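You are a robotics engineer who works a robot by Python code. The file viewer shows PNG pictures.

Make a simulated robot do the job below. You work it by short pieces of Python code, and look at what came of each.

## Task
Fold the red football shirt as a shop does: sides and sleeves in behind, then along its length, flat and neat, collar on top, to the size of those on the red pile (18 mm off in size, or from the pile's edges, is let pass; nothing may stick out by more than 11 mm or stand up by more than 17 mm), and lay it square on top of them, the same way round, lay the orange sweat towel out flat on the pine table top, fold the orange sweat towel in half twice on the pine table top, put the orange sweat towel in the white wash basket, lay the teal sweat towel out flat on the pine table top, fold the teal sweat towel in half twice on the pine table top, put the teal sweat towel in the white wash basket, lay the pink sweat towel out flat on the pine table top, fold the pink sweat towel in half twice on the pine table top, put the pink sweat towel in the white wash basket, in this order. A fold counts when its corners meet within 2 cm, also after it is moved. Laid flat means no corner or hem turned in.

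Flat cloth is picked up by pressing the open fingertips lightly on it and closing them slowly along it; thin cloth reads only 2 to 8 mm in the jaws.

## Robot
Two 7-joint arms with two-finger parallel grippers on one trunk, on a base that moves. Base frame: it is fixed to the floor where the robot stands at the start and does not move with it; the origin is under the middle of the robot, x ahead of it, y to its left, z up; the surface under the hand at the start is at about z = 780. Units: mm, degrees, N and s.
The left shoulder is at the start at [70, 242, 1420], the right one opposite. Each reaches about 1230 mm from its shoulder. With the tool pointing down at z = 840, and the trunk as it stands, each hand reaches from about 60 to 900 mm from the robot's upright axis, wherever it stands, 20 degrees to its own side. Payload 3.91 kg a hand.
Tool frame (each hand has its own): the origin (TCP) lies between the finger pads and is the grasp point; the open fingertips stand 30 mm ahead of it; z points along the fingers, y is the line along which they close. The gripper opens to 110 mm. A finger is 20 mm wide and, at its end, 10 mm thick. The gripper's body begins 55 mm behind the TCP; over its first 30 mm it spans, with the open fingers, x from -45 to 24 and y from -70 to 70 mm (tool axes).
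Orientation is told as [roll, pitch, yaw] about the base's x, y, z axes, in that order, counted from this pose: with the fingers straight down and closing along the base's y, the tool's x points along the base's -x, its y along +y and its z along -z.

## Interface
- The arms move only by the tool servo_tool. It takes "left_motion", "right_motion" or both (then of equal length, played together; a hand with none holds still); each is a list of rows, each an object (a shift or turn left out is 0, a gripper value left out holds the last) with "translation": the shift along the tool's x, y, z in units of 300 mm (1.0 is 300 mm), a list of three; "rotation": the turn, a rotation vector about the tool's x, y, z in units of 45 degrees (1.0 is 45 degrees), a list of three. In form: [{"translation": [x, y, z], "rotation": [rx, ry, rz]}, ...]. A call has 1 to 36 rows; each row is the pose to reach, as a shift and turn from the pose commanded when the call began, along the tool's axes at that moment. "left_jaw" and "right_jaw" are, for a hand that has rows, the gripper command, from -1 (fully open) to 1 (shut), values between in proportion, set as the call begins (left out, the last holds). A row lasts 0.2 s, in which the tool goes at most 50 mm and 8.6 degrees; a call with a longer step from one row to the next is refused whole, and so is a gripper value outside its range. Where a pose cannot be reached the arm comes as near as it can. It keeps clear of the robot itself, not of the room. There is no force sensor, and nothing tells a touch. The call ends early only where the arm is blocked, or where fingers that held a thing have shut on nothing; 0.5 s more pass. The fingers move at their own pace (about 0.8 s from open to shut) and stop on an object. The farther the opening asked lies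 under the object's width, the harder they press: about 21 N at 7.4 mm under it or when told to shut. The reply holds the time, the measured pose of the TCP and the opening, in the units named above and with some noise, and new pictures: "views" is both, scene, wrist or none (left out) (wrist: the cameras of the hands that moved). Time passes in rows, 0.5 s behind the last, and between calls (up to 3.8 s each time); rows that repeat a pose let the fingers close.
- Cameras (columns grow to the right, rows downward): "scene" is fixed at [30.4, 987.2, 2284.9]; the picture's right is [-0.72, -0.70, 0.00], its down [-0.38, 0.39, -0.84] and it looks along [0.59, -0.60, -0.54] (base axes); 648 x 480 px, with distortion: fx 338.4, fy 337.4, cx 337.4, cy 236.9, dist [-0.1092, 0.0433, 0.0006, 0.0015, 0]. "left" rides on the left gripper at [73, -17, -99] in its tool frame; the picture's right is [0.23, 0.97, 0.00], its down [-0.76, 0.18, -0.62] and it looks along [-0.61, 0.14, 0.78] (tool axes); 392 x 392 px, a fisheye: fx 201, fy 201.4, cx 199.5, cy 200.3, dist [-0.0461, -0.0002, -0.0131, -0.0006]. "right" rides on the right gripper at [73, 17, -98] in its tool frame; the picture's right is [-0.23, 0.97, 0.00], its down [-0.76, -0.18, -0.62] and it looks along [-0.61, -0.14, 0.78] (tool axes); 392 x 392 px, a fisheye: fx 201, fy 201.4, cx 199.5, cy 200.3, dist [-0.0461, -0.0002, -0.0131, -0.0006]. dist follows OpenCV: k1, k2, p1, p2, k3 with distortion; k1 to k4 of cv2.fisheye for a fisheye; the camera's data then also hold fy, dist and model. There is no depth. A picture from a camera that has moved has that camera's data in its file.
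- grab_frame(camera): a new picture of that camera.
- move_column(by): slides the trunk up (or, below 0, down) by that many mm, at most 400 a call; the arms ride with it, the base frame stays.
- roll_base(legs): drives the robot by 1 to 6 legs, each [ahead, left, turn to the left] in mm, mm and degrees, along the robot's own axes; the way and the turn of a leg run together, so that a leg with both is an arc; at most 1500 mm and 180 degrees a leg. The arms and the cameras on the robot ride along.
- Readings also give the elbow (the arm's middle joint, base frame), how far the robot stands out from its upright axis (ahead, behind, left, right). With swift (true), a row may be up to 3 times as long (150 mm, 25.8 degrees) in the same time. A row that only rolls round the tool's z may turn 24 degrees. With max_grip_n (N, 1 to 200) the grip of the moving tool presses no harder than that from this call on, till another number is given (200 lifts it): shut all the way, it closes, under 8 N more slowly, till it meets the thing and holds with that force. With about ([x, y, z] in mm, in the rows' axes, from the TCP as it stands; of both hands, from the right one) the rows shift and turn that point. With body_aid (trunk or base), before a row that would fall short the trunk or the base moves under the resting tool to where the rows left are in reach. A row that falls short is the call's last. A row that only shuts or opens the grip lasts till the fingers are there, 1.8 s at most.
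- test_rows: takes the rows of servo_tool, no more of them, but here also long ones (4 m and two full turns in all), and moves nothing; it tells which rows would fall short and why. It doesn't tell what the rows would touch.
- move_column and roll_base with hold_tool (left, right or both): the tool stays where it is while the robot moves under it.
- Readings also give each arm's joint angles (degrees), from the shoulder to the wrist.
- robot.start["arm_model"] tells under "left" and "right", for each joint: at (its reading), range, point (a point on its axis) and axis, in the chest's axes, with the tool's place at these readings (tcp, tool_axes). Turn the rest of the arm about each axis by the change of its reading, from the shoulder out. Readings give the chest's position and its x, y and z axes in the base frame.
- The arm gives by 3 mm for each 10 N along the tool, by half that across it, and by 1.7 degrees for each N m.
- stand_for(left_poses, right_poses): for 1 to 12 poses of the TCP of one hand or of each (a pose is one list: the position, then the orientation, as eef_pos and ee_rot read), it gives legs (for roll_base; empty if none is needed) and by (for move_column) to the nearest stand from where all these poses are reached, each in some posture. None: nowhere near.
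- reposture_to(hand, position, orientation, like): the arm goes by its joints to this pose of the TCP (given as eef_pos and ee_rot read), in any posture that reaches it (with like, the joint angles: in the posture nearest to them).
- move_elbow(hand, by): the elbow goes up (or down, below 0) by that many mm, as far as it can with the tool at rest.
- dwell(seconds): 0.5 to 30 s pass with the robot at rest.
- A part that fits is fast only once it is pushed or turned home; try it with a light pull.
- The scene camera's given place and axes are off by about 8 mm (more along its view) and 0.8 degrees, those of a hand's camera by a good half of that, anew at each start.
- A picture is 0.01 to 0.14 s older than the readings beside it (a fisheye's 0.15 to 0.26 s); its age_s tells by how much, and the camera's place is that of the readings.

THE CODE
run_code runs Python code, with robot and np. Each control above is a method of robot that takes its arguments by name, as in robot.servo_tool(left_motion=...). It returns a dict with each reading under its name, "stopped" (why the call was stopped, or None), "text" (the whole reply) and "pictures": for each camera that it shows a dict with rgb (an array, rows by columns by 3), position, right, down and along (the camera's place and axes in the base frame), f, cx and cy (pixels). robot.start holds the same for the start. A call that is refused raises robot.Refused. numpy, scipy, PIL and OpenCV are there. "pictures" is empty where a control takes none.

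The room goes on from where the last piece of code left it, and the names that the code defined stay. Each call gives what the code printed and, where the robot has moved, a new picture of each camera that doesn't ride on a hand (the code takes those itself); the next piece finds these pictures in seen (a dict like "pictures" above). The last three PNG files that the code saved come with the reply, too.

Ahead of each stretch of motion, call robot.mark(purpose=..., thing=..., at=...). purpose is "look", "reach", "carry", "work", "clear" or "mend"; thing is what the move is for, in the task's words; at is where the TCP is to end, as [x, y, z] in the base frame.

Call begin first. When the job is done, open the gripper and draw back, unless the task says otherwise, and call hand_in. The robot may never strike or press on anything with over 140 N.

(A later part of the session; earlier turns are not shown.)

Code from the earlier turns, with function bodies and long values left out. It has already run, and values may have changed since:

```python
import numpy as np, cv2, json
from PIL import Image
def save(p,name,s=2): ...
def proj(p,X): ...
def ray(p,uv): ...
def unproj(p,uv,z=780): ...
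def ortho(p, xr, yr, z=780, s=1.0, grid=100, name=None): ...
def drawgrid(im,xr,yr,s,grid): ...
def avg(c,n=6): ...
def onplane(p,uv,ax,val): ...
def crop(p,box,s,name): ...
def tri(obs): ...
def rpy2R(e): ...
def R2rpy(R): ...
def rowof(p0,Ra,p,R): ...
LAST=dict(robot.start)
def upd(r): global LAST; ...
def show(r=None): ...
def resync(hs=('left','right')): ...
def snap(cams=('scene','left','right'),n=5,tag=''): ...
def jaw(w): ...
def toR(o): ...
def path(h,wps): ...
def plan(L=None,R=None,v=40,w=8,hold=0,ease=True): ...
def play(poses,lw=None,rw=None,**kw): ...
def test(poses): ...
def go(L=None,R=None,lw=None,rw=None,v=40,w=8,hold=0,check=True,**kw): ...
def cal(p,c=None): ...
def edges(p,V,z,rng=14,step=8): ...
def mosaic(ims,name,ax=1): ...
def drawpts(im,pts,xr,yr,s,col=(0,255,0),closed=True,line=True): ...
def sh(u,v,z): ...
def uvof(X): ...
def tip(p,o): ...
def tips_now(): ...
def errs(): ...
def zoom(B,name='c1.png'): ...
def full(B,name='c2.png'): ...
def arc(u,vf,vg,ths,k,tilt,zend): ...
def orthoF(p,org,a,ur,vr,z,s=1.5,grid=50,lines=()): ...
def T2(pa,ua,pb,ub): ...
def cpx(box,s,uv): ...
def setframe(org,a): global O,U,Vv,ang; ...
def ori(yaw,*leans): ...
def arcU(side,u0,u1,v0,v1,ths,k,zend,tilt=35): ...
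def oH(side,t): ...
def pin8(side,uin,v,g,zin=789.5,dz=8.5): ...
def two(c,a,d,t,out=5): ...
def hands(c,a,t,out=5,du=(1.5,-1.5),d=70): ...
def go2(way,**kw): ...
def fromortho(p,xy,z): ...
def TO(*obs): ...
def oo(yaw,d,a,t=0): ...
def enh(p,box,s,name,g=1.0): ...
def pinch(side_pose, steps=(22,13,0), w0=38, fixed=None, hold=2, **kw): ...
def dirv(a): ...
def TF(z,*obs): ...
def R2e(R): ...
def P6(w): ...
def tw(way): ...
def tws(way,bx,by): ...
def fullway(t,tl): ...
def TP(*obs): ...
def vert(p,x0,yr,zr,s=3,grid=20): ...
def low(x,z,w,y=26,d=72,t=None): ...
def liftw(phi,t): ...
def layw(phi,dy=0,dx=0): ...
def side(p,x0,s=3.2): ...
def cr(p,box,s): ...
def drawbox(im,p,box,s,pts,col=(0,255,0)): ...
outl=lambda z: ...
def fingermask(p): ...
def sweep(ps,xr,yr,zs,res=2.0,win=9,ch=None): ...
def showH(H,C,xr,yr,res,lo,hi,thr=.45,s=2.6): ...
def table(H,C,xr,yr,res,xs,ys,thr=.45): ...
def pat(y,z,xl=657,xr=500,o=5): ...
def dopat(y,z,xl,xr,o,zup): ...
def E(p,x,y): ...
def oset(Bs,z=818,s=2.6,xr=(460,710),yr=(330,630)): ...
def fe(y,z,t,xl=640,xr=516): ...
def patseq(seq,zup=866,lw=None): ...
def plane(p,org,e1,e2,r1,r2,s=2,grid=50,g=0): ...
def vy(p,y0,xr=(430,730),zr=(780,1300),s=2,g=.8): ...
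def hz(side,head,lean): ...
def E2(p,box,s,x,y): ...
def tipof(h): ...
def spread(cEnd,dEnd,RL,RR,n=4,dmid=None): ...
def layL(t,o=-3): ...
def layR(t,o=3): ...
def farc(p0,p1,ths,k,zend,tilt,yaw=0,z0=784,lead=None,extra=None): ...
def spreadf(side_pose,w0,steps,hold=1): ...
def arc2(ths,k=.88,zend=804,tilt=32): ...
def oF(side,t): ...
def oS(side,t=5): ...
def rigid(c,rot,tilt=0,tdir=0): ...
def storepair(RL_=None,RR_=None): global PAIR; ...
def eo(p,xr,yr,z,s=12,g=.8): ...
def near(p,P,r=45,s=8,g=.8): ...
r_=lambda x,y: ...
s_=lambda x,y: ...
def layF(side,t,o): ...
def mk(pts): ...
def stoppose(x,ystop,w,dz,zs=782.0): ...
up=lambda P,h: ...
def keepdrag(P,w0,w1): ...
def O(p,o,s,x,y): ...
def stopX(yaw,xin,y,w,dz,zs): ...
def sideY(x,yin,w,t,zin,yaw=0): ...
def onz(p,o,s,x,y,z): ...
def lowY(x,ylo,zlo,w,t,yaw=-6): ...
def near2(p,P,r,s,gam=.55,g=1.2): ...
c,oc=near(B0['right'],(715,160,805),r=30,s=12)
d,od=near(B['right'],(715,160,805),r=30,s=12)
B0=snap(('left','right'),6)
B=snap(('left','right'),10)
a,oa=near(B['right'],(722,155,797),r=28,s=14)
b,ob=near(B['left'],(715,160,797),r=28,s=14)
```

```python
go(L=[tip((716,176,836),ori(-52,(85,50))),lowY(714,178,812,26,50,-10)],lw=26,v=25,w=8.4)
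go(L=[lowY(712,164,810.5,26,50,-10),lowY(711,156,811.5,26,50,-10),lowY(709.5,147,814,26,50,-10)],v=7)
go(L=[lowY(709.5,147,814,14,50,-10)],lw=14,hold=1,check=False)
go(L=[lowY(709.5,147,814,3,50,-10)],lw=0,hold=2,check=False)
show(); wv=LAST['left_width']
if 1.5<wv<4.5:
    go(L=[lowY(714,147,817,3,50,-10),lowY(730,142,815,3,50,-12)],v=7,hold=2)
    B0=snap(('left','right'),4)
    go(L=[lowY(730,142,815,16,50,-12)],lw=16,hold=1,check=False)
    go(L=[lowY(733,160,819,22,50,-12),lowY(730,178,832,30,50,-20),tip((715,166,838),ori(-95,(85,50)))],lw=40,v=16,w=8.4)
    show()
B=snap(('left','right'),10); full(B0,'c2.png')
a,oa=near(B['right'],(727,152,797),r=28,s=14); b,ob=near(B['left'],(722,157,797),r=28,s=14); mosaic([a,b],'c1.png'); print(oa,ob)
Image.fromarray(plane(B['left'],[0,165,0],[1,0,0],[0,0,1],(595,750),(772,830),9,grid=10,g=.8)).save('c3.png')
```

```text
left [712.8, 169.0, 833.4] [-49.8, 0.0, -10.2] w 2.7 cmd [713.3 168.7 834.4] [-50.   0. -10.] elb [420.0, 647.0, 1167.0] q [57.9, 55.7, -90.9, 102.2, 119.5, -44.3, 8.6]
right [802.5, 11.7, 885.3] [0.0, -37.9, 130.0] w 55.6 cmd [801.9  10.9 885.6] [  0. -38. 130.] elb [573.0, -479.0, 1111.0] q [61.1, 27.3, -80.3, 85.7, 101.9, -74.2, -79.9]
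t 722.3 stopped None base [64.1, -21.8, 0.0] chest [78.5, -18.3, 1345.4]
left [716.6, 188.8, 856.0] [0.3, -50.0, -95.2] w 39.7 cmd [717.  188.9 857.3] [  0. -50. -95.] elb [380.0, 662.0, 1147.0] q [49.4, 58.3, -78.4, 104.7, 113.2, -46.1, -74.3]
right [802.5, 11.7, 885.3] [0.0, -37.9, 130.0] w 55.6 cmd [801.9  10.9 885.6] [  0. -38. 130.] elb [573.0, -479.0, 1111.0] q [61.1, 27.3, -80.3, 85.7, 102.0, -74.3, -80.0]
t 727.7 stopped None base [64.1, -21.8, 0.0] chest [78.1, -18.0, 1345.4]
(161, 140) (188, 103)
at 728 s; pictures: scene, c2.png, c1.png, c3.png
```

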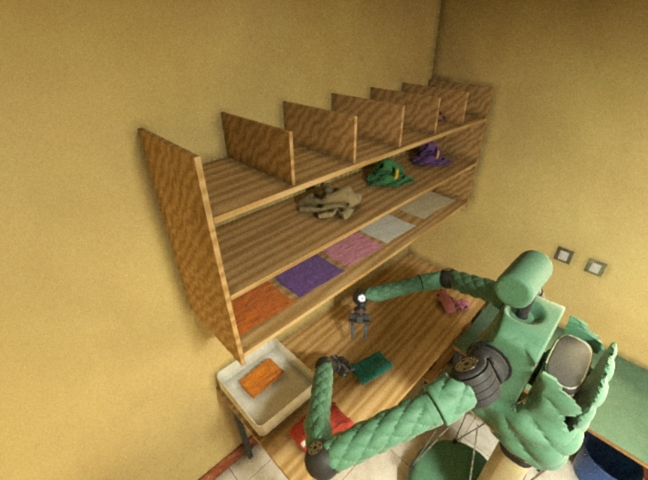

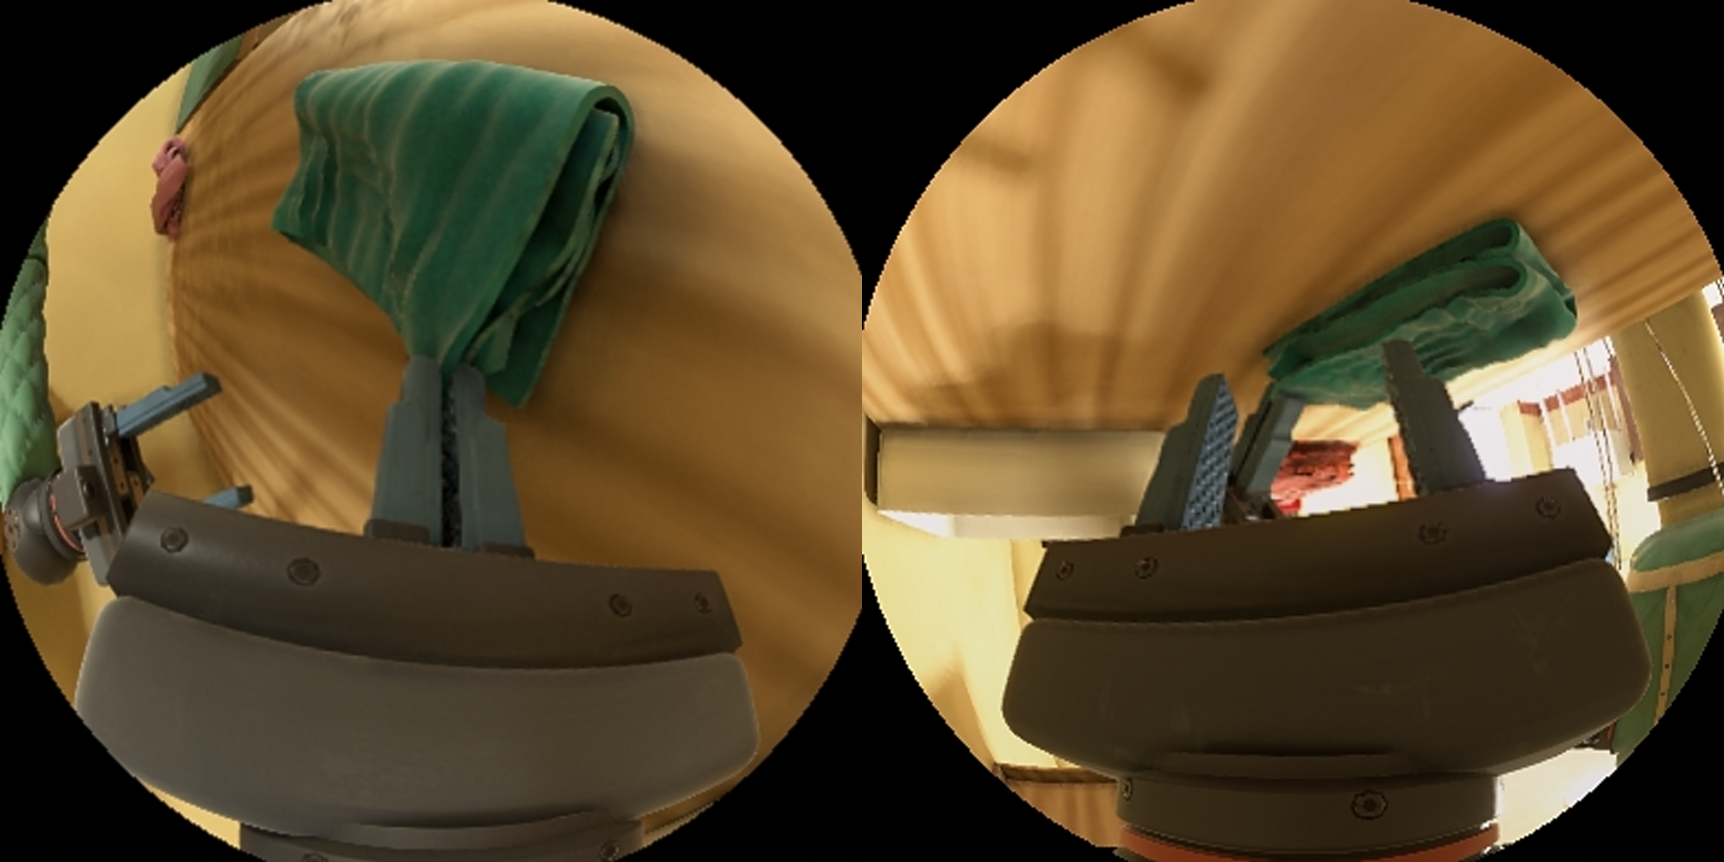

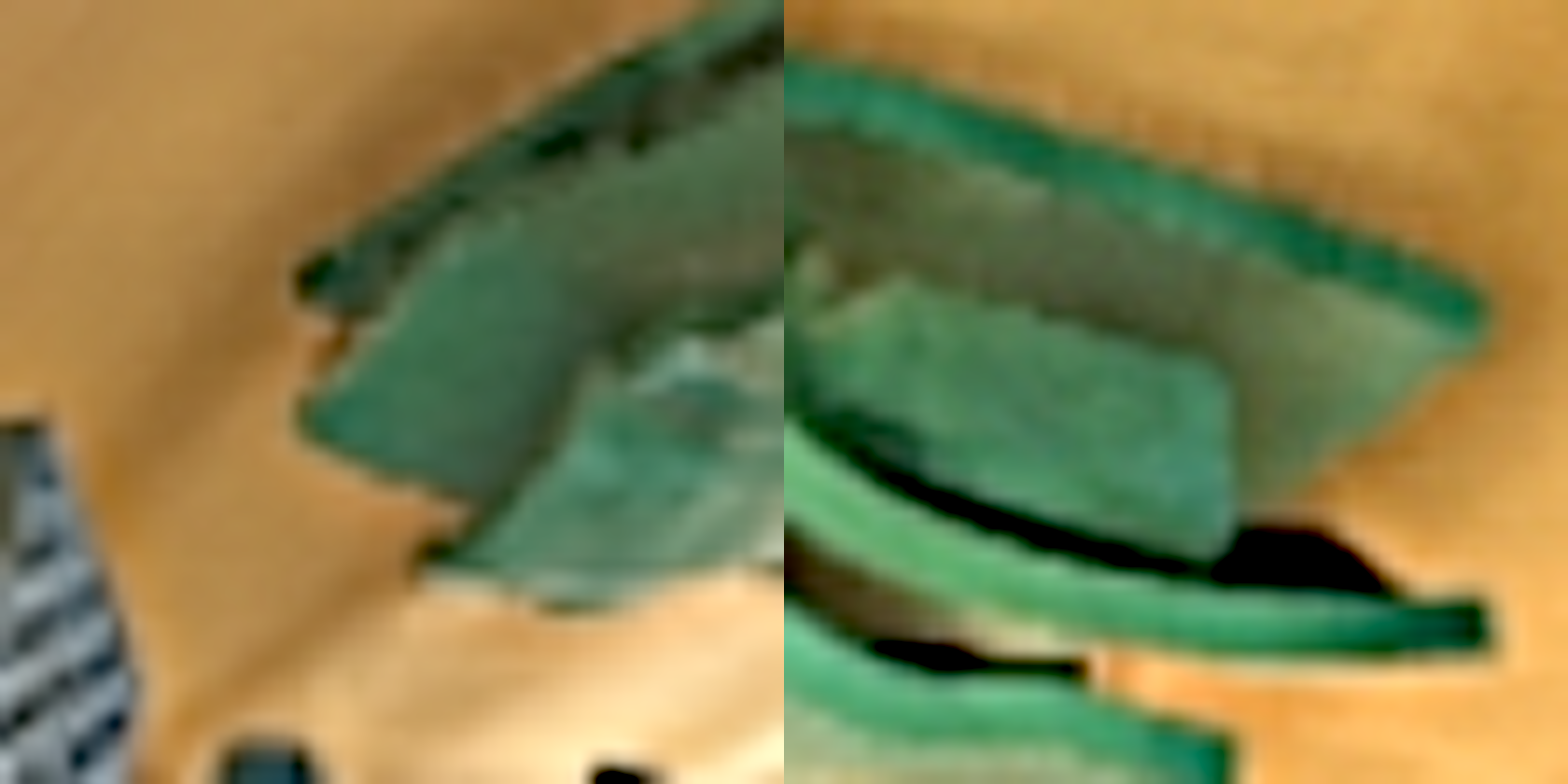

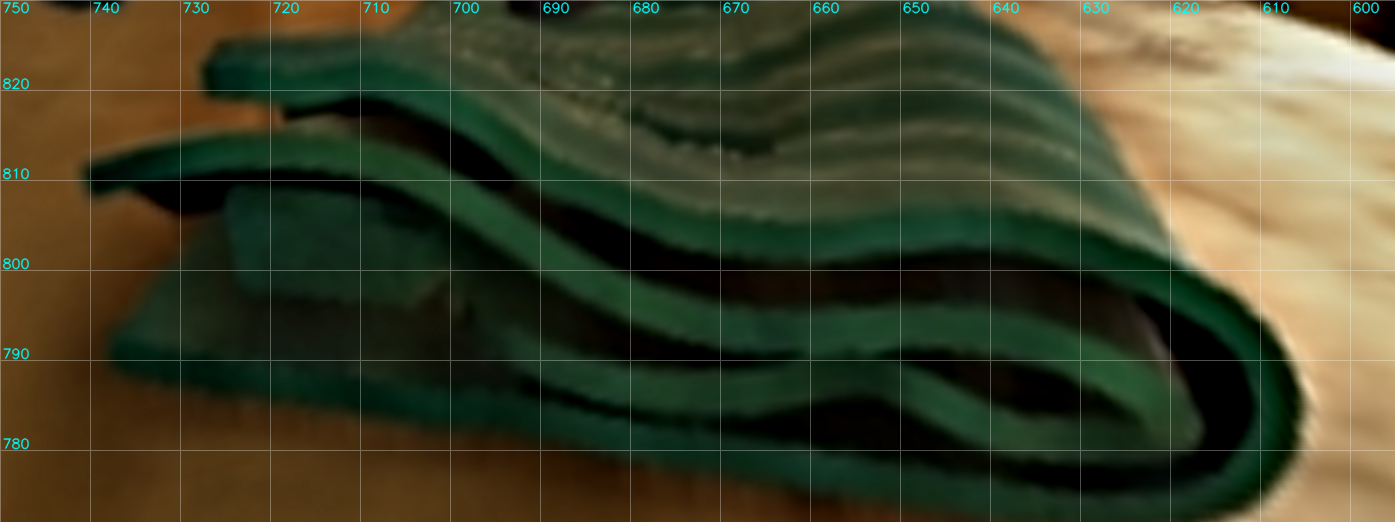

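```python
robot.mark(purpose='reach',thing='teal sweat towel, fold side',at=[650,115,818])
RL=ori(-100); RR=ori(80)
go(L=[tip((690,150,858),ori(-98,(85,25))),tip((655,128,850),RL)],R=[tip((710,-5,872),ori(105,(-70,20))),tip((634,-2,850),RR)],lw=60,rw=60,v=35,w=8.4)
show()
B=snap(('left','right'),6); full(B,'c2.png')
mosaic([eo(B['left'],(560,760),(70,210),797,s=5),eo(B['right'],(560,760),(-60,80),797,s=5)],'c3.png')
```

```text
left [654.4, 128.4, 880.1] [0.4, 0.1, -99.7] w 59.7 cmd [655. 128. 880.] [   0.    0. -100.] elb [499.0, 592.0, 1192.0] q [67.6, 47.1, -96.7, 120.4, 63.8, -78.3, -22.7]
right [634.4, -1.6, 880.3] [-0.1, 0.0, 80.0] w 59.4 cmd [634.  -2. 880.] [ 0.  0. 80.] elb [579.0, -497.0, 1141.0] q [65.5, 29.4, -94.9, 115.8, 62.6, -84.4, 8.6]
t 730.0 stopped None base [64.1, -21.8, 0.0] chest [77.8, -19.3, 1345.8]
at 730 s; pictures: scene, c2.png, c3.png
```

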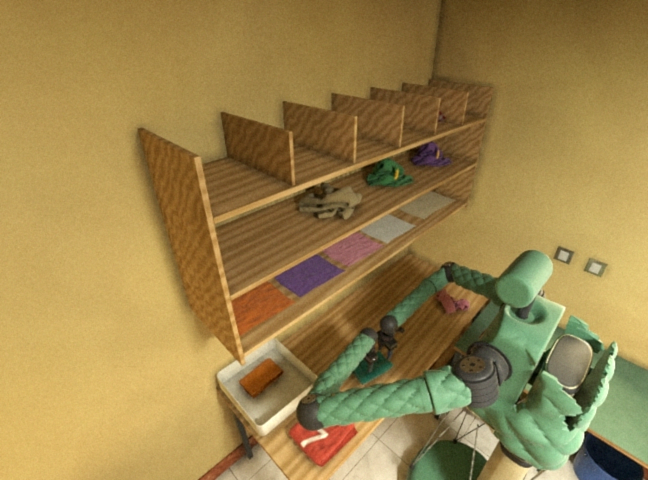

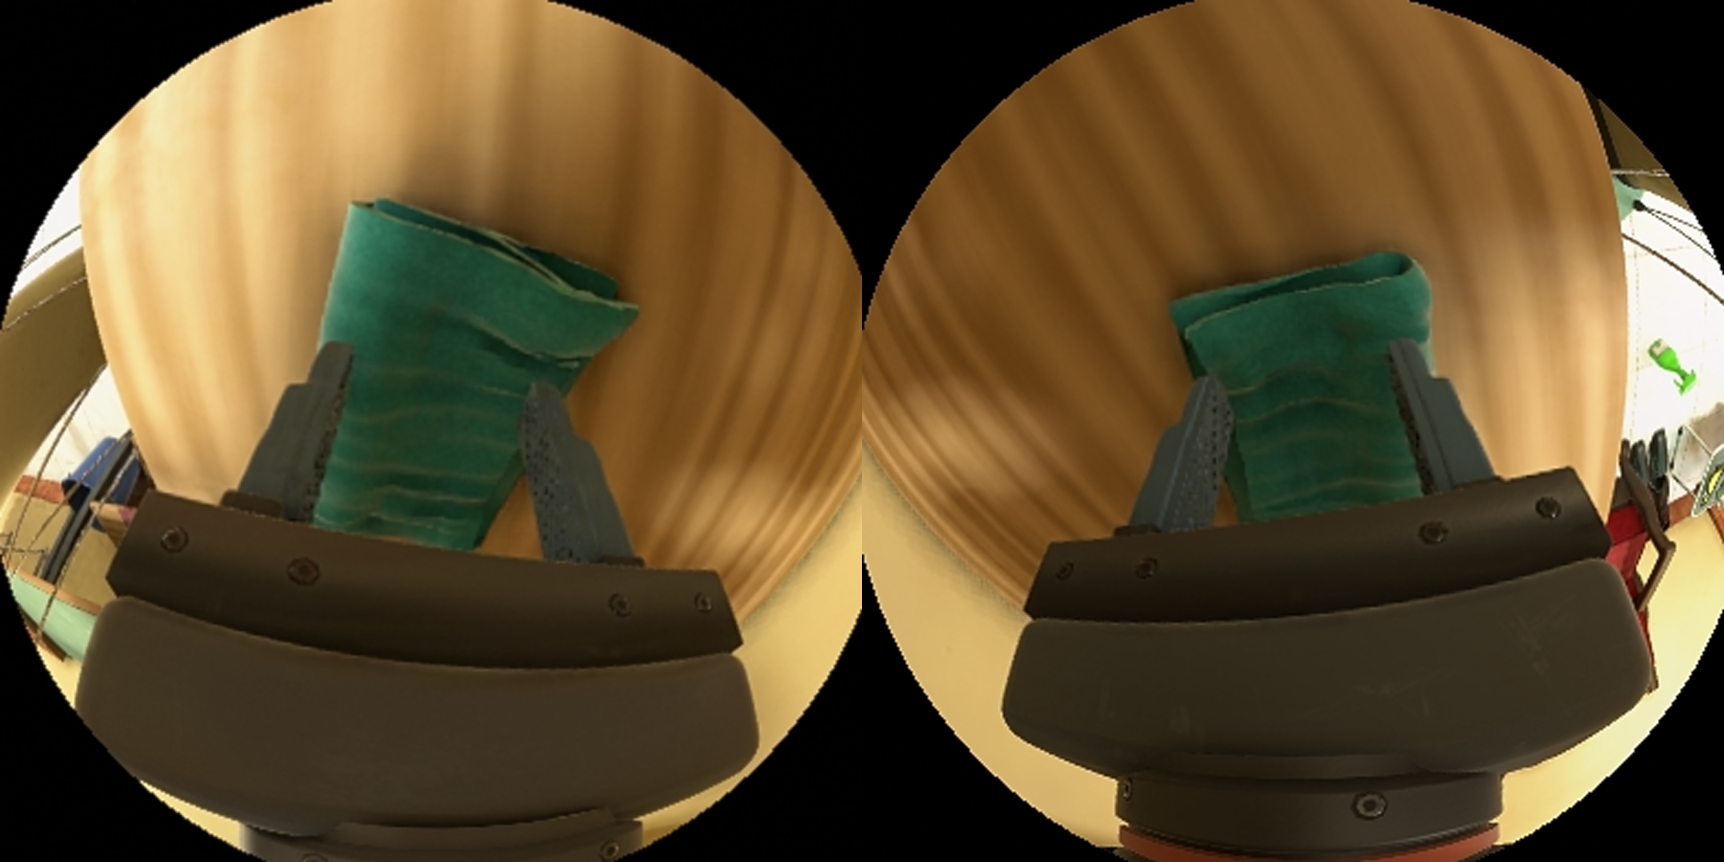

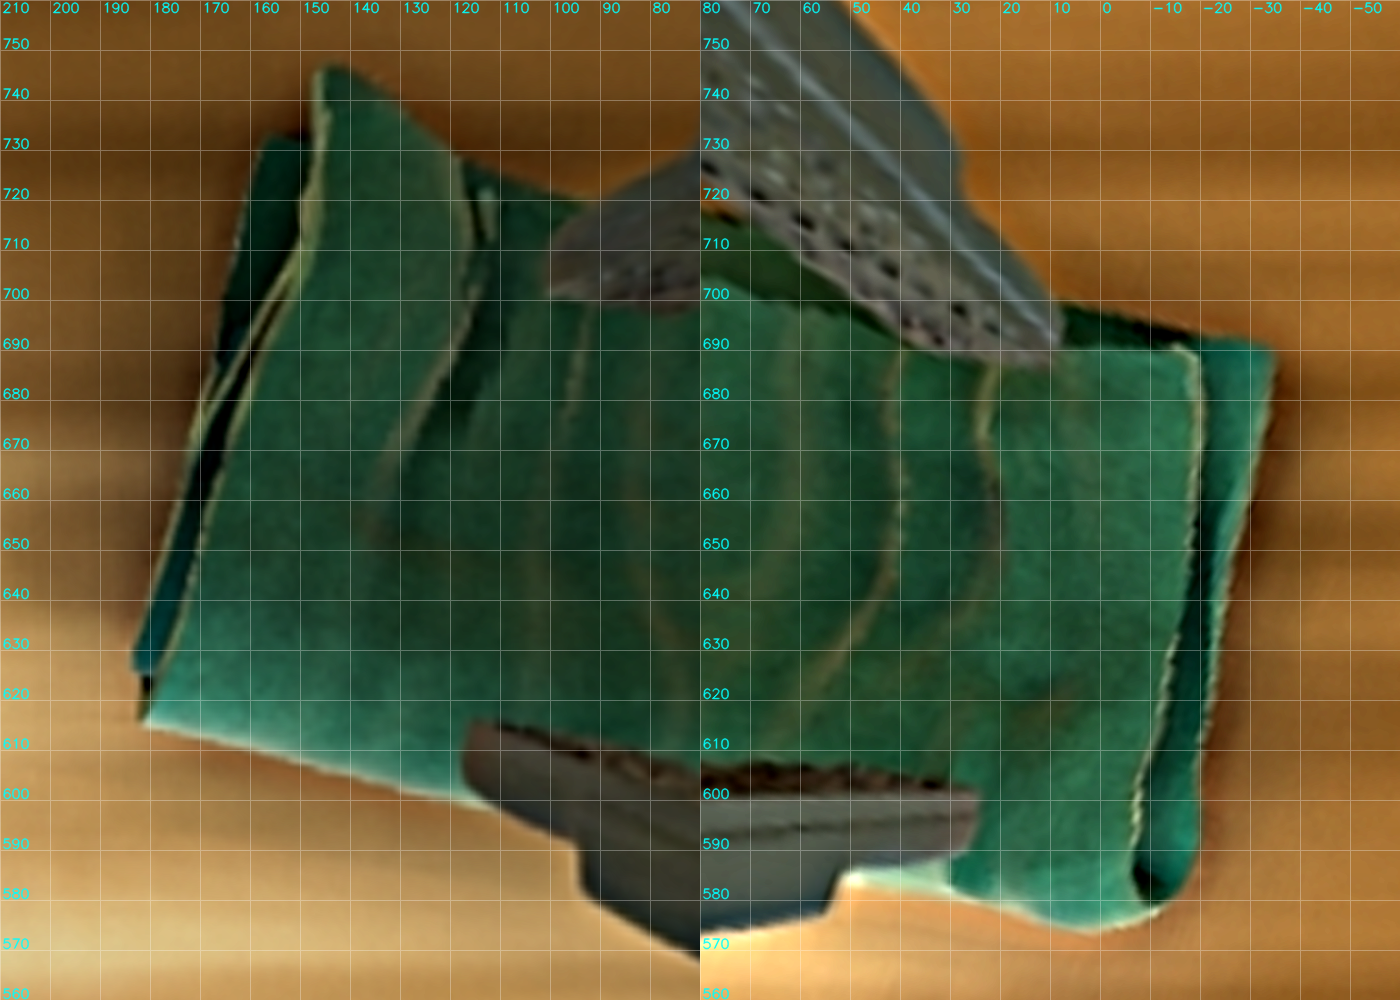

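```python
RL=ori(-102); RR=ori(78); e1=np.array([.978,-.208,0])
pL=np.array([653.5,117,788.5]); pR=np.array([628.5,1,788.5])
go(L=[tip(pL+[0,0,30],RL),tip(pL,RL)],R=[tip(pR+[0,0,30],RR),tip(pR,RR)],v=16,hold=1)
r=pinch({'left':(pL,RL),'right':(pR,RR)},steps=(50,40,30),w0=60,fixed={'left':e1,'right':e1},hold=1)
r=go(L=[tip(pL+19*e1,RL)],R=[tip(pR+19*e1,RR)],lw=0,rw=0,hold=2,check=False)
show()
B0=snap(('left','right'),4)
c=storepair(); print(c)
robot.mark(purpose='carry',thing='teal sweat towel to the white wash basket',at=[985,570,850])
go2([rigid(c+[3,0,35],0),rigid(c+[0,6,95],4)],v=18)
show()
B=snap(('left','right'),6); full(B,'c2.png'); full(B0,'c1.png')
a,oa=near(B['left'],tipof('left')+[15,40,-25],r=45,s=9); b,ob=near(B['right'],tipof('right')+[15,-25,-25],r=45,s=9); mosaic([a,b],'c3.png')
```

```text
left [671.4, 112.6, 822.1] [-0.1, 0.0, -102.2] w 17.3 cmd [672.1 113.  818.5] [   0.    0. -102.] elb [511.0, 566.0, 1160.0] q [64.3, 43.4, -97.6, 113.6, 61.6, -75.4, -26.9]
right [647.7, -1.7, 823.0] [-0.2, -0.4, 78.2] w 18.9 cmd [647.1  -3.  818.5] [ 0.  0. 78.] elb [570.0, -490.0, 1115.0] q [62.5, 28.5, -96.5, 110.4, 59.5, -80.5, 7.6]
t 735.0 stopped None base [64.1, -21.8, 0.0] chest [75.1, -19.6, 1345.4]
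[659.582  55.048 788.5  ]
left [666.9, 119.7, 913.0] [0.1, -0.3, -98.2] w 16.2 cmd [668.  119.8 913.5] [  0.   0. -98.] elb [509.0, 588.0, 1204.0] q [69.5, 46.5, -94.7, 120.6, 67.2, -80.4, -21.6]
right [651.1, 3.1, 913.9] [0.1, -0.2, 82.0] w 18.1 cmd [651.2   2.3 913.5] [ 0.  0. 82.] elb [589.0, -494.0, 1161.0] q [68.1, 29.1, -93.4, 115.7, 66.1, -85.5, 6.0]
t 736.9 stopped None base [64.1, -21.8, 0.0] chest [77.9, -19.4, 1345.3]
at 737 s; pictures: scene, c2.png, c1.png, c3.png
```

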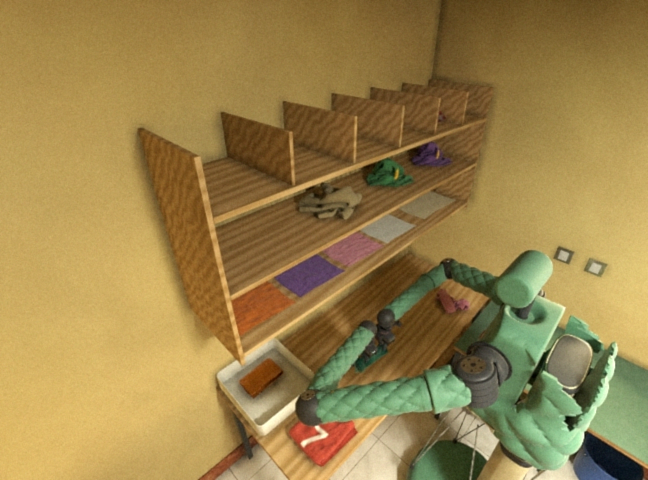

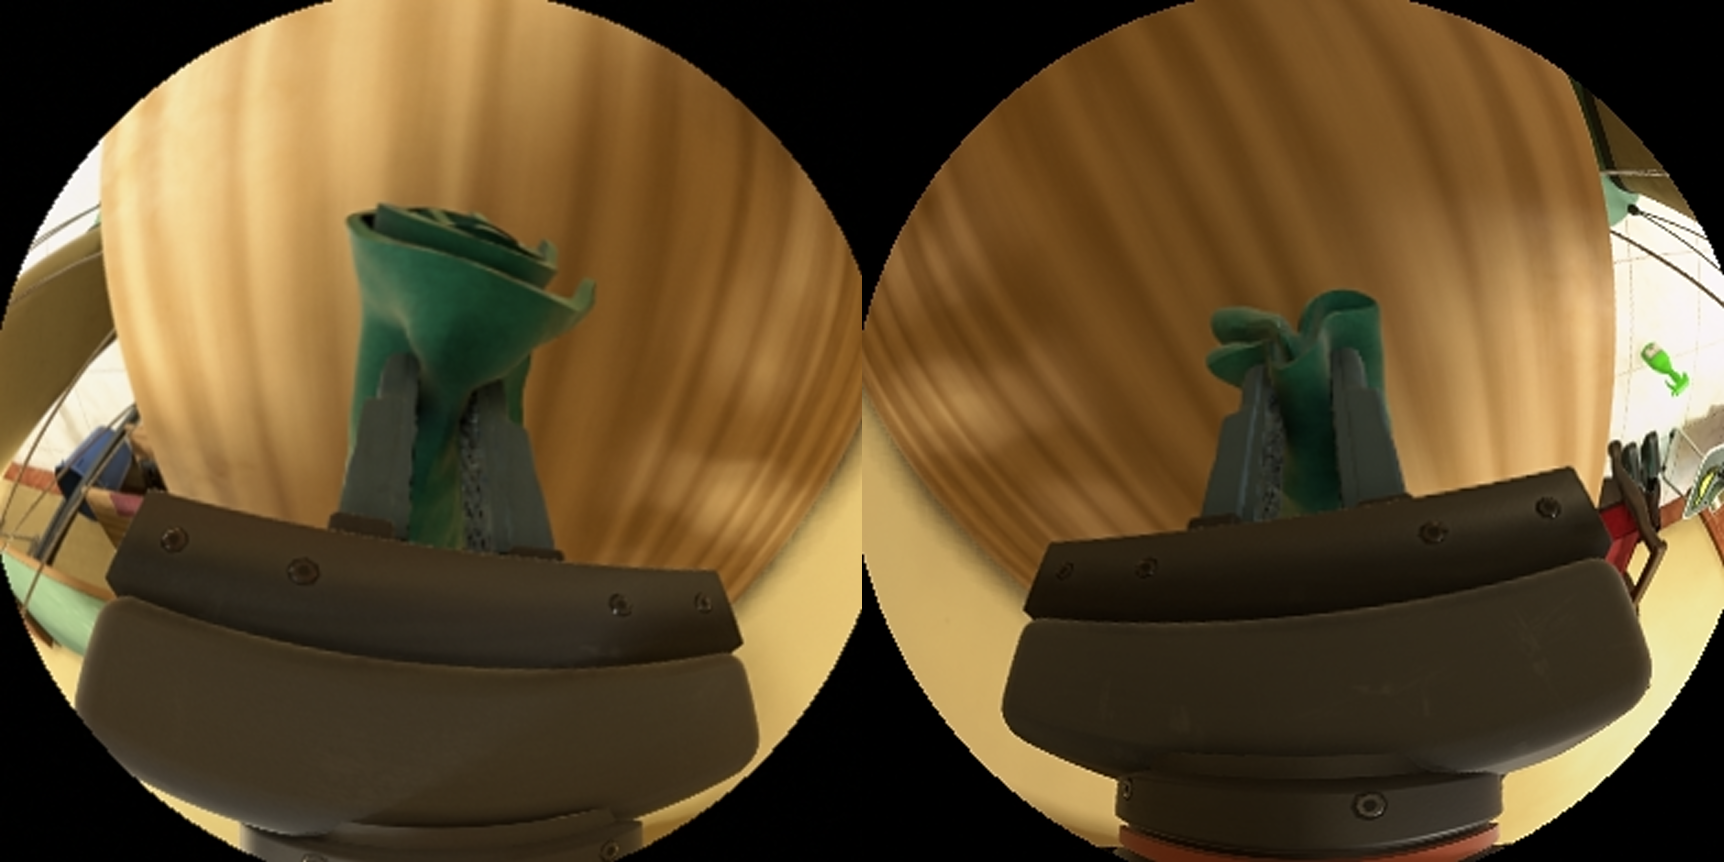

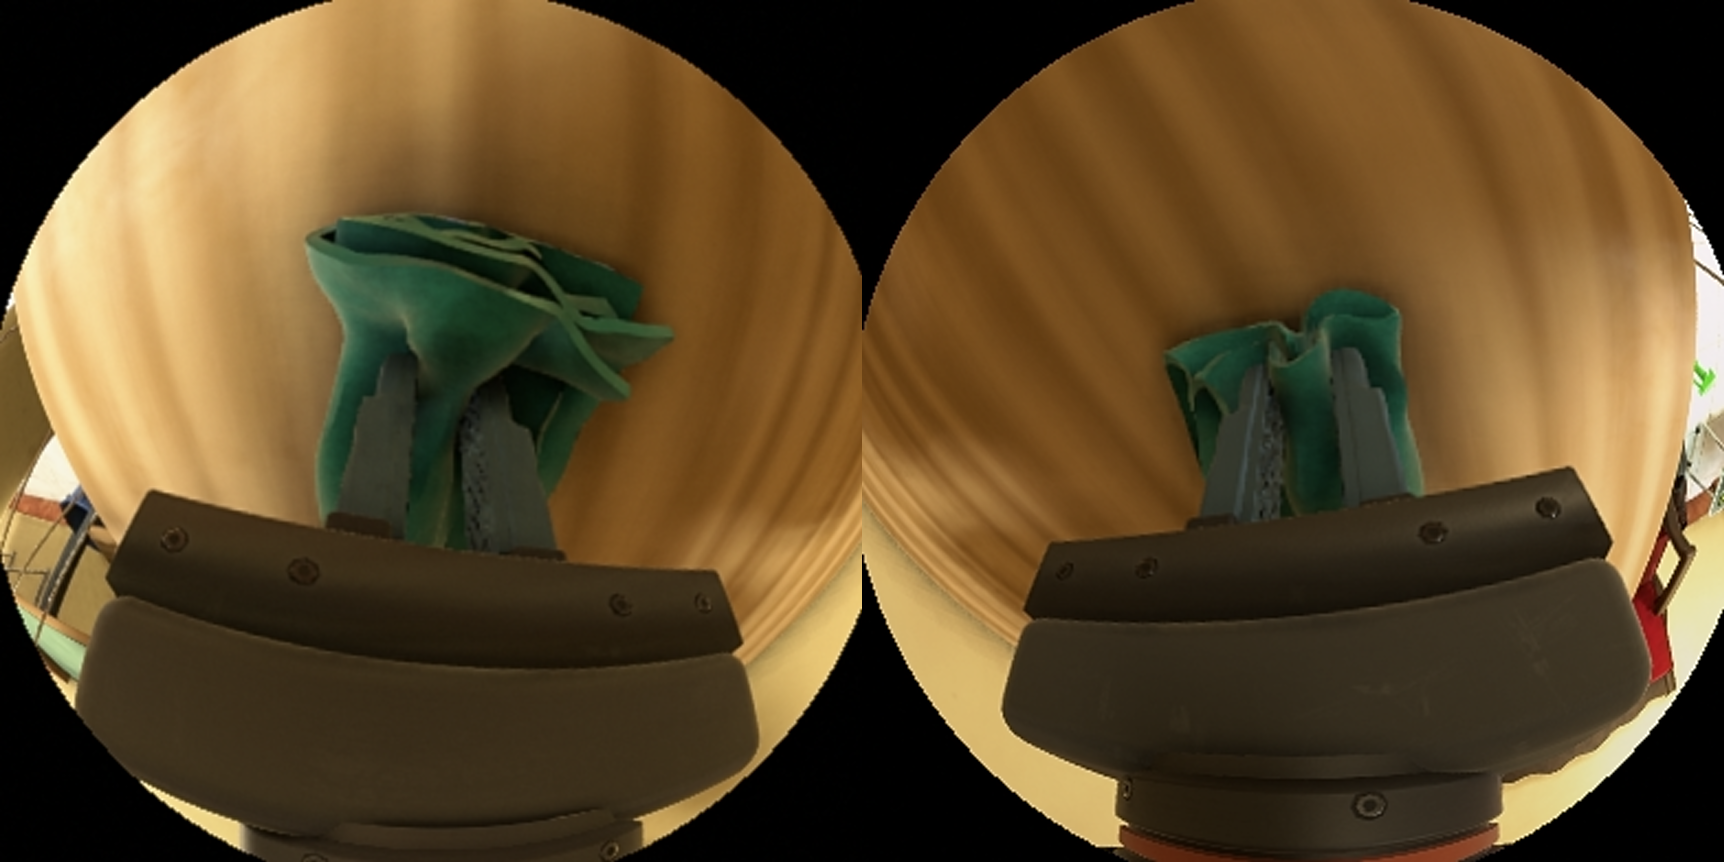

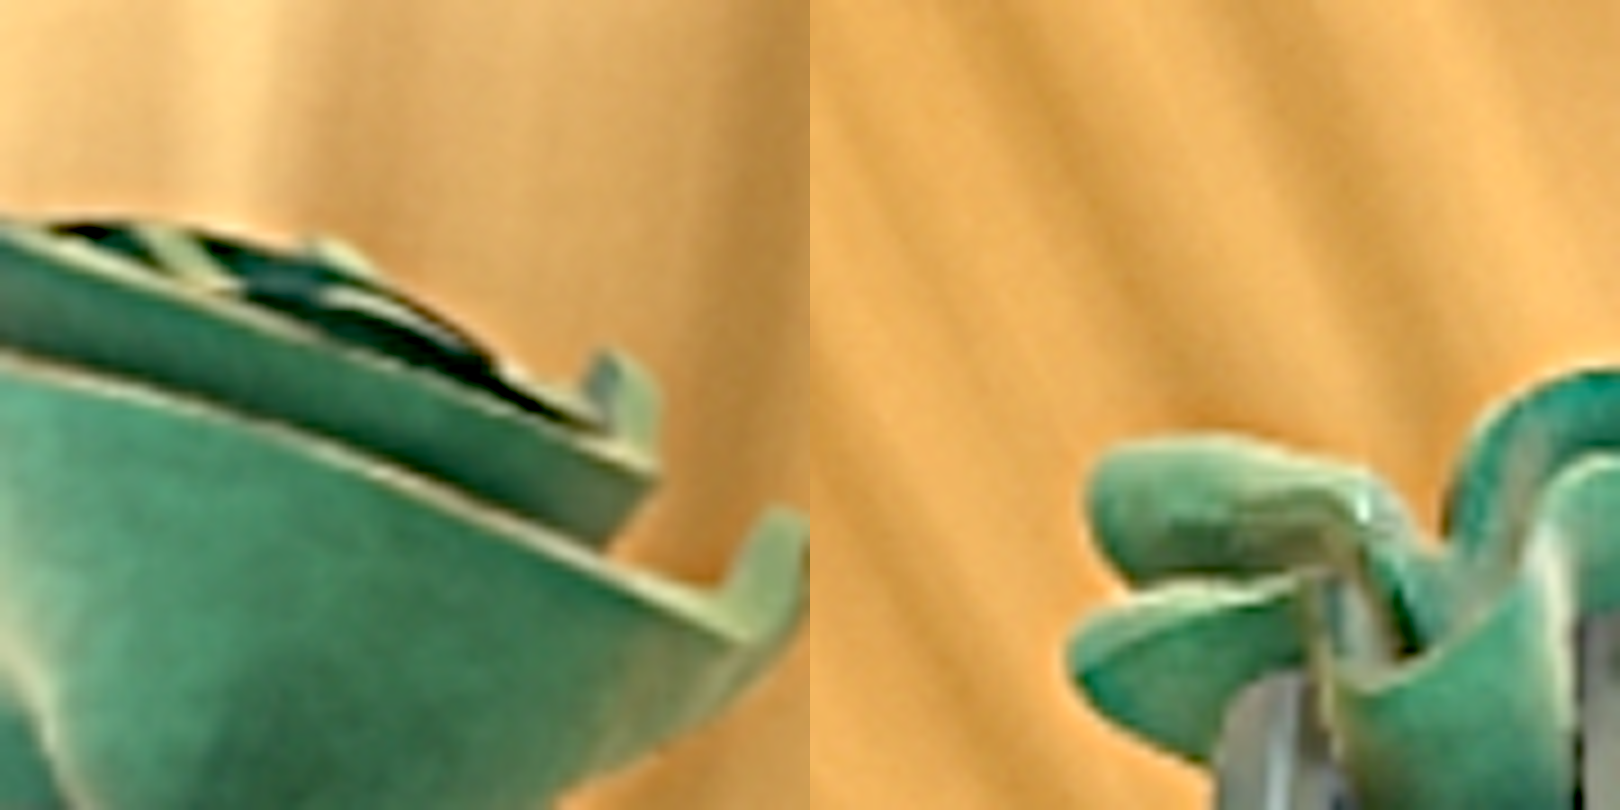

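```python
go2([rigid((650,75,940),9,4,180),rigid((640,85,985),12,6,180)],v=22)
show()
B1=snap(('scene','left','right'),10)
a,o=near(B1['scene'],(645,130,960),r=28,s=16); Image.fromarray(a).save('c1.png'); print(o)
for z in (985,950,900,870): print(z,(proj(cal(B1['scene']),np.array([[640,195,z]],float))[0]-o)*16)
a,oa=near(B1['left'],tipof('left')+[5,40,-25],r=70,s=8); Image.fromarray(a).save('c3.png'); print(oa)
```

```text
left [637.1, 144.7, 1013.9] [5.9, -0.2, -89.9] w 16.2 cmd [ 637.   144.3 1014.8] [  6.   0. -90.] elb [482.0, 626.0, 1248.0] q [74.1, 52.3, -90.5, 131.4, 67.7, -85.5, -9.8]
right [636.9, 26.9, 1015.0] [-5.9, 0.1, 89.8] w 17.8 cmd [ 636.7   25.7 1014.8] [-6.  0. 90.] elb [615.0, -475.0, 1212.0] q [74.3, 26.9, -90.5, 122.1, 67.7, -91.5, 5.1]
t 739.6 stopped None base [64.1, -21.8, 0.0] chest [77.4, -18.4, 1346.4]
(339, 325)
985 [326.35708311 536.31115501]
950 [321.09771735 611.77427424]
900 [313.80828835 716.07155573]
870 [309.55689052 776.75043257]
(145, 45)
at 740 s; pictures: scene, c1.png, c3.png
```

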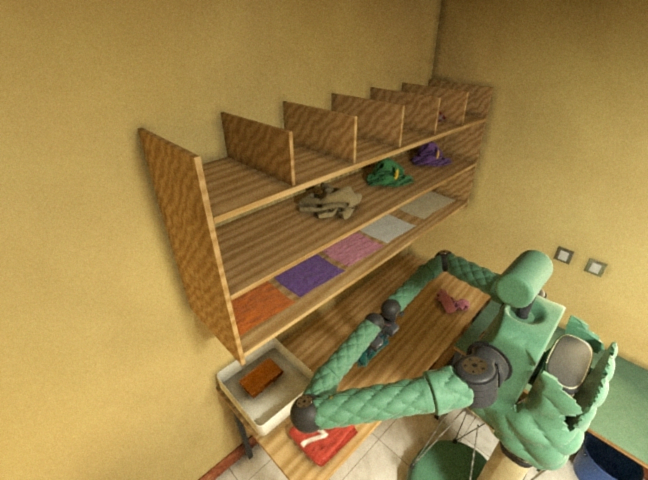

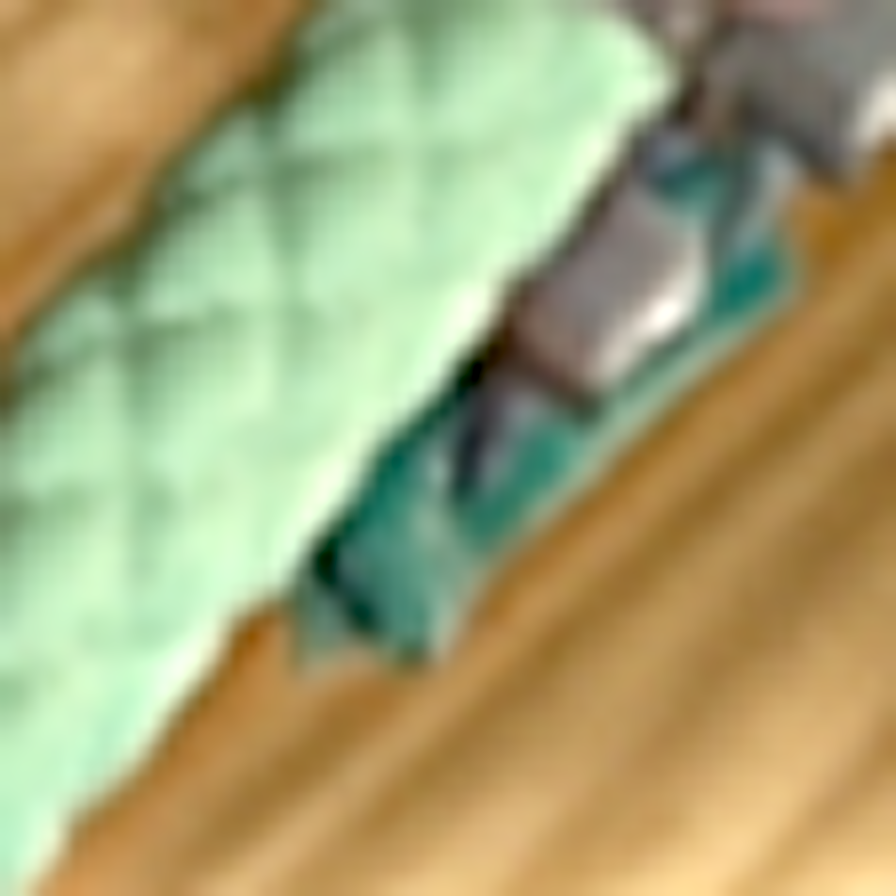

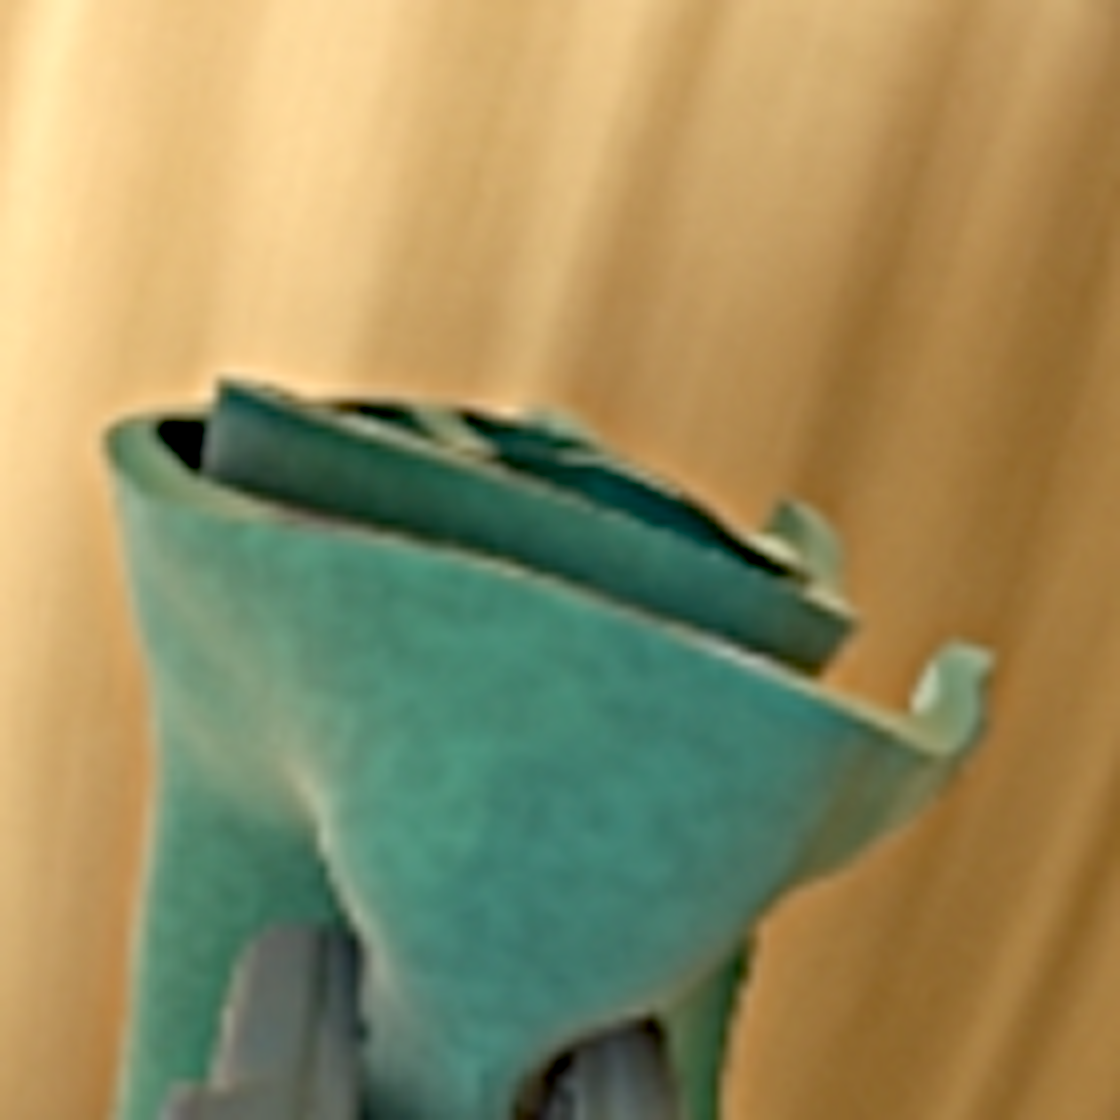

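```python
r=upd(robot.roll_base(legs=[[40,276,0]])); print(r['stopped']); resync(); show()
c=storepair(ori(-90),ori(90)); print(c,PAIR['left'][0])
d=PAIR['left'][0]; rot0=-np.degrees(np.arctan2(-d[0],d[1])); print('rot0',rot0)
go2([rigid((780,430,975),0,9,180),rigid((880,495,960),0,12,180)],v=35)
show()
B=snap(('left','right'),5); full(B,'c2.png')
```

```text
None
left [676.5, 424.3, 1014.2] [5.9, -0.3, -89.9] w 16.2 cmd [ 676.5  424.3 1014.2] [  5.9  -0.3 -89.9] elb [525.0, 903.0, 1248.0] q [74.1, 51.9, -90.5, 131.5, 67.7, -85.8, -9.4]
right [677.0, 306.1, 1014.2] [-6.1, 0.3, 90.1] w 17.8 cmd [ 677.   306.1 1014.2] [-6.1  0.3 90.1] elb [654.0, -200.0, 1212.0] q [74.3, 27.3, -90.7, 122.5, 67.4, -91.4, 4.9]
t 742.4 stopped None base [102.7, 255.1, 0.1] chest [118.6, 265.1, 1346.4]
[679.886117   365.04925514 984.36479756] [-0.30207289 59.09988046  0.        ]
rot0 -0.2928491697507086
left [873.8, 553.8, 989.3] [11.9, -0.1, -90.0] w 15.9 cmd [873.5 554.1 989.3] [ 12.   0. -90.] elb [500.0, 925.0, 1261.0] q [75.0, 55.7, -88.9, 108.5, 67.9, -74.9, -34.3]
right [874.2, 435.8, 989.4] [-11.9, -0.2, 90.1] w 17.8 cmd [874.1 435.9 989.3] [-12.   0.  90.] elb [698.0, -53.0, 1218.0] q [76.1, 11.0, -90.3, 90.3, 64.1, -84.6, -9.6]
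t 745.2 stopped None base [103.9, 254.0, 0.2] chest [119.8, 261.6, 1346.4]
at 745 s; pictures: scene, c2.png
```

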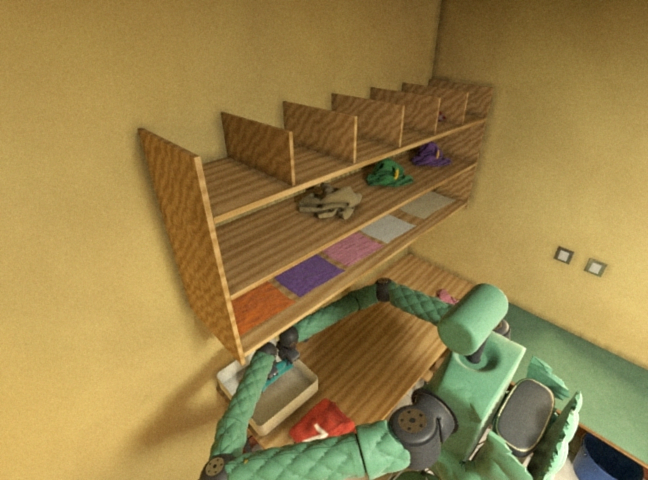

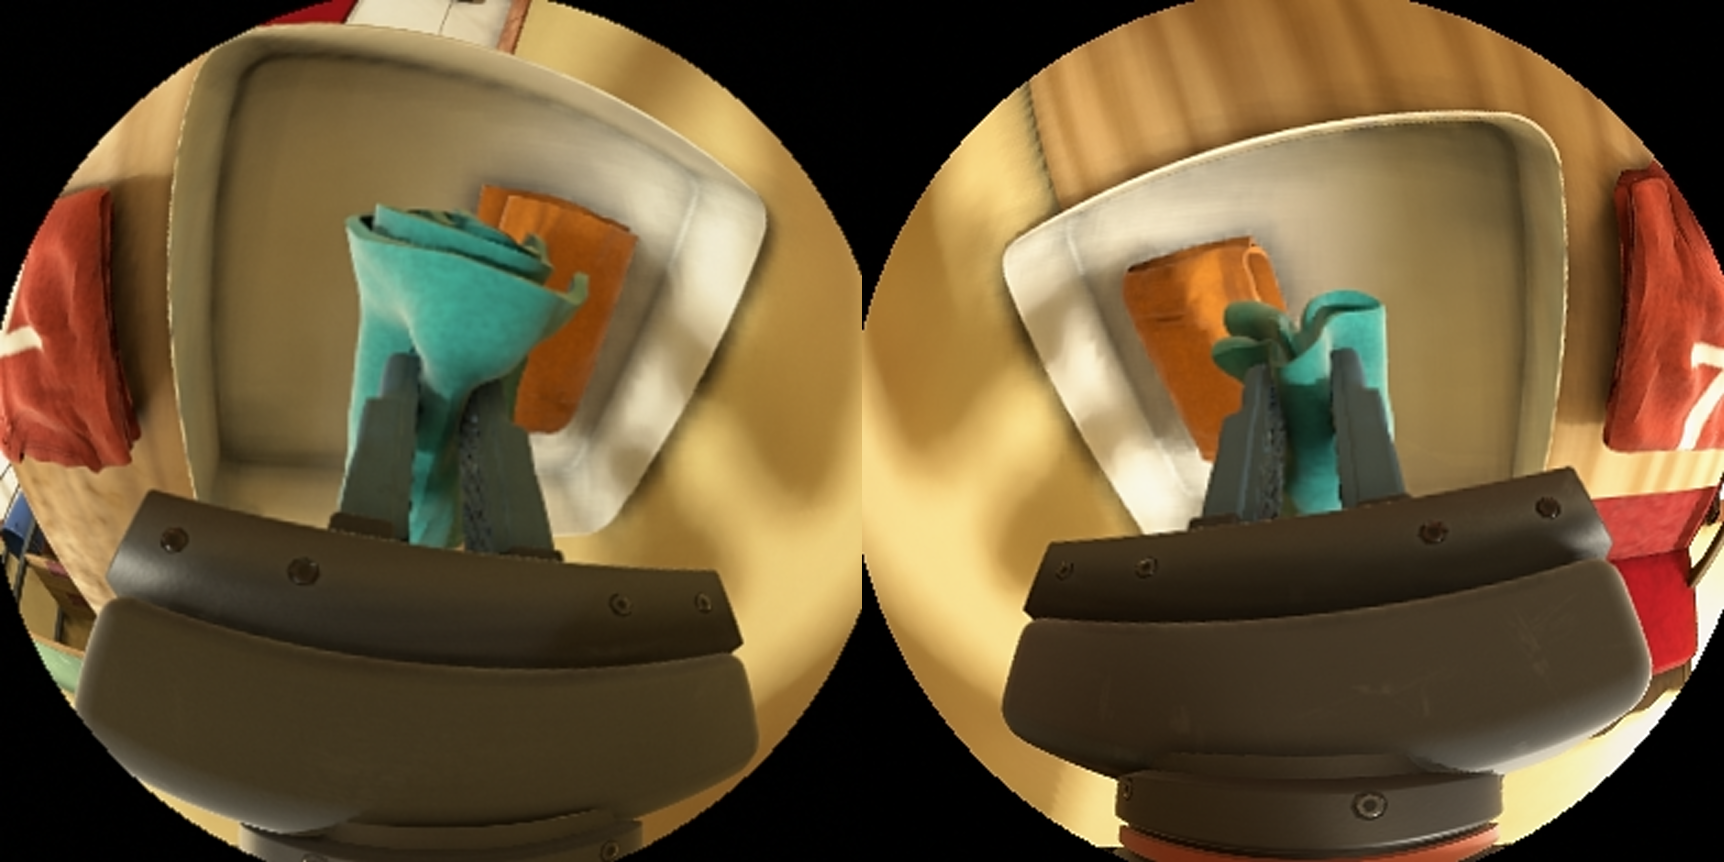

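```python
go2([rigid((990,515,918),0,14,180),rigid((1052,522,882),0,15,180)],v=28)
show()
B0=snap(('left','right'),4)
go2([rigid((1040,516,860),0,14,180),rigid((1016,506,838),0,10,180),rigid((998,499,826),0,4,180)],v=12,w=4)
show()
B=snap(('left','right'),8); full(B,'c2.png'); full(B0,'c1.png')
a,oa=near(B['left'],tipof('left')+[15,45,0],r=70,s=8); Image.fromarray(a).save('c3.png'); print(oa)
```

```text
left [1043.8, 580.8, 911.5] [15.0, 0.2, -90.1] w 15.9 cmd [1043.9  581.1  911. ] [ 15.   0. -90.] elb [574.0, 844.0, 1221.0] q [72.3, 43.5, -88.2, 80.0, 68.3, -65.6, -49.2]
right [1044.6, 462.7, 911.8] [-15.1, -0.3, 89.9] w 17.8 cmd [1044.5  462.9  911. ] [-15.   0.  90.] elb [694.0, 58.0, 1194.0] q [73.6, -0.7, -90.3, 56.5, 62.5, -72.6, -28.4]
t 747.6 stopped None base [103.8, 253.9, 0.2] chest [121.2, 261.8, 1346.3]
left [996.5, 558.2, 857.1] [4.3, 0.0, -89.9] w 15.7 cmd [995.6 558.1 855.9] [  4.   0. -90.] elb [578.0, 831.0, 1200.0] q [69.9, 41.7, -89.8, 79.5, 73.8, -70.8, -49.4]
right [996.5, 440.0, 856.5] [-4.3, -0.3, 90.2] w 17.6 cmd [996.2 439.9 855.9] [-4.  0. 90.] elb [683.0, 38.0, 1160.0] q [69.7, 1.4, -89.6, 58.2, 68.5, -76.4, -30.9]
t 749.7 stopped None base [103.9, 253.9, 0.2] chest [121.0, 261.5, 1347.0]
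(165, 50)
at 750 s; pictures: scene, c2.png, c1.png, c3.png
```

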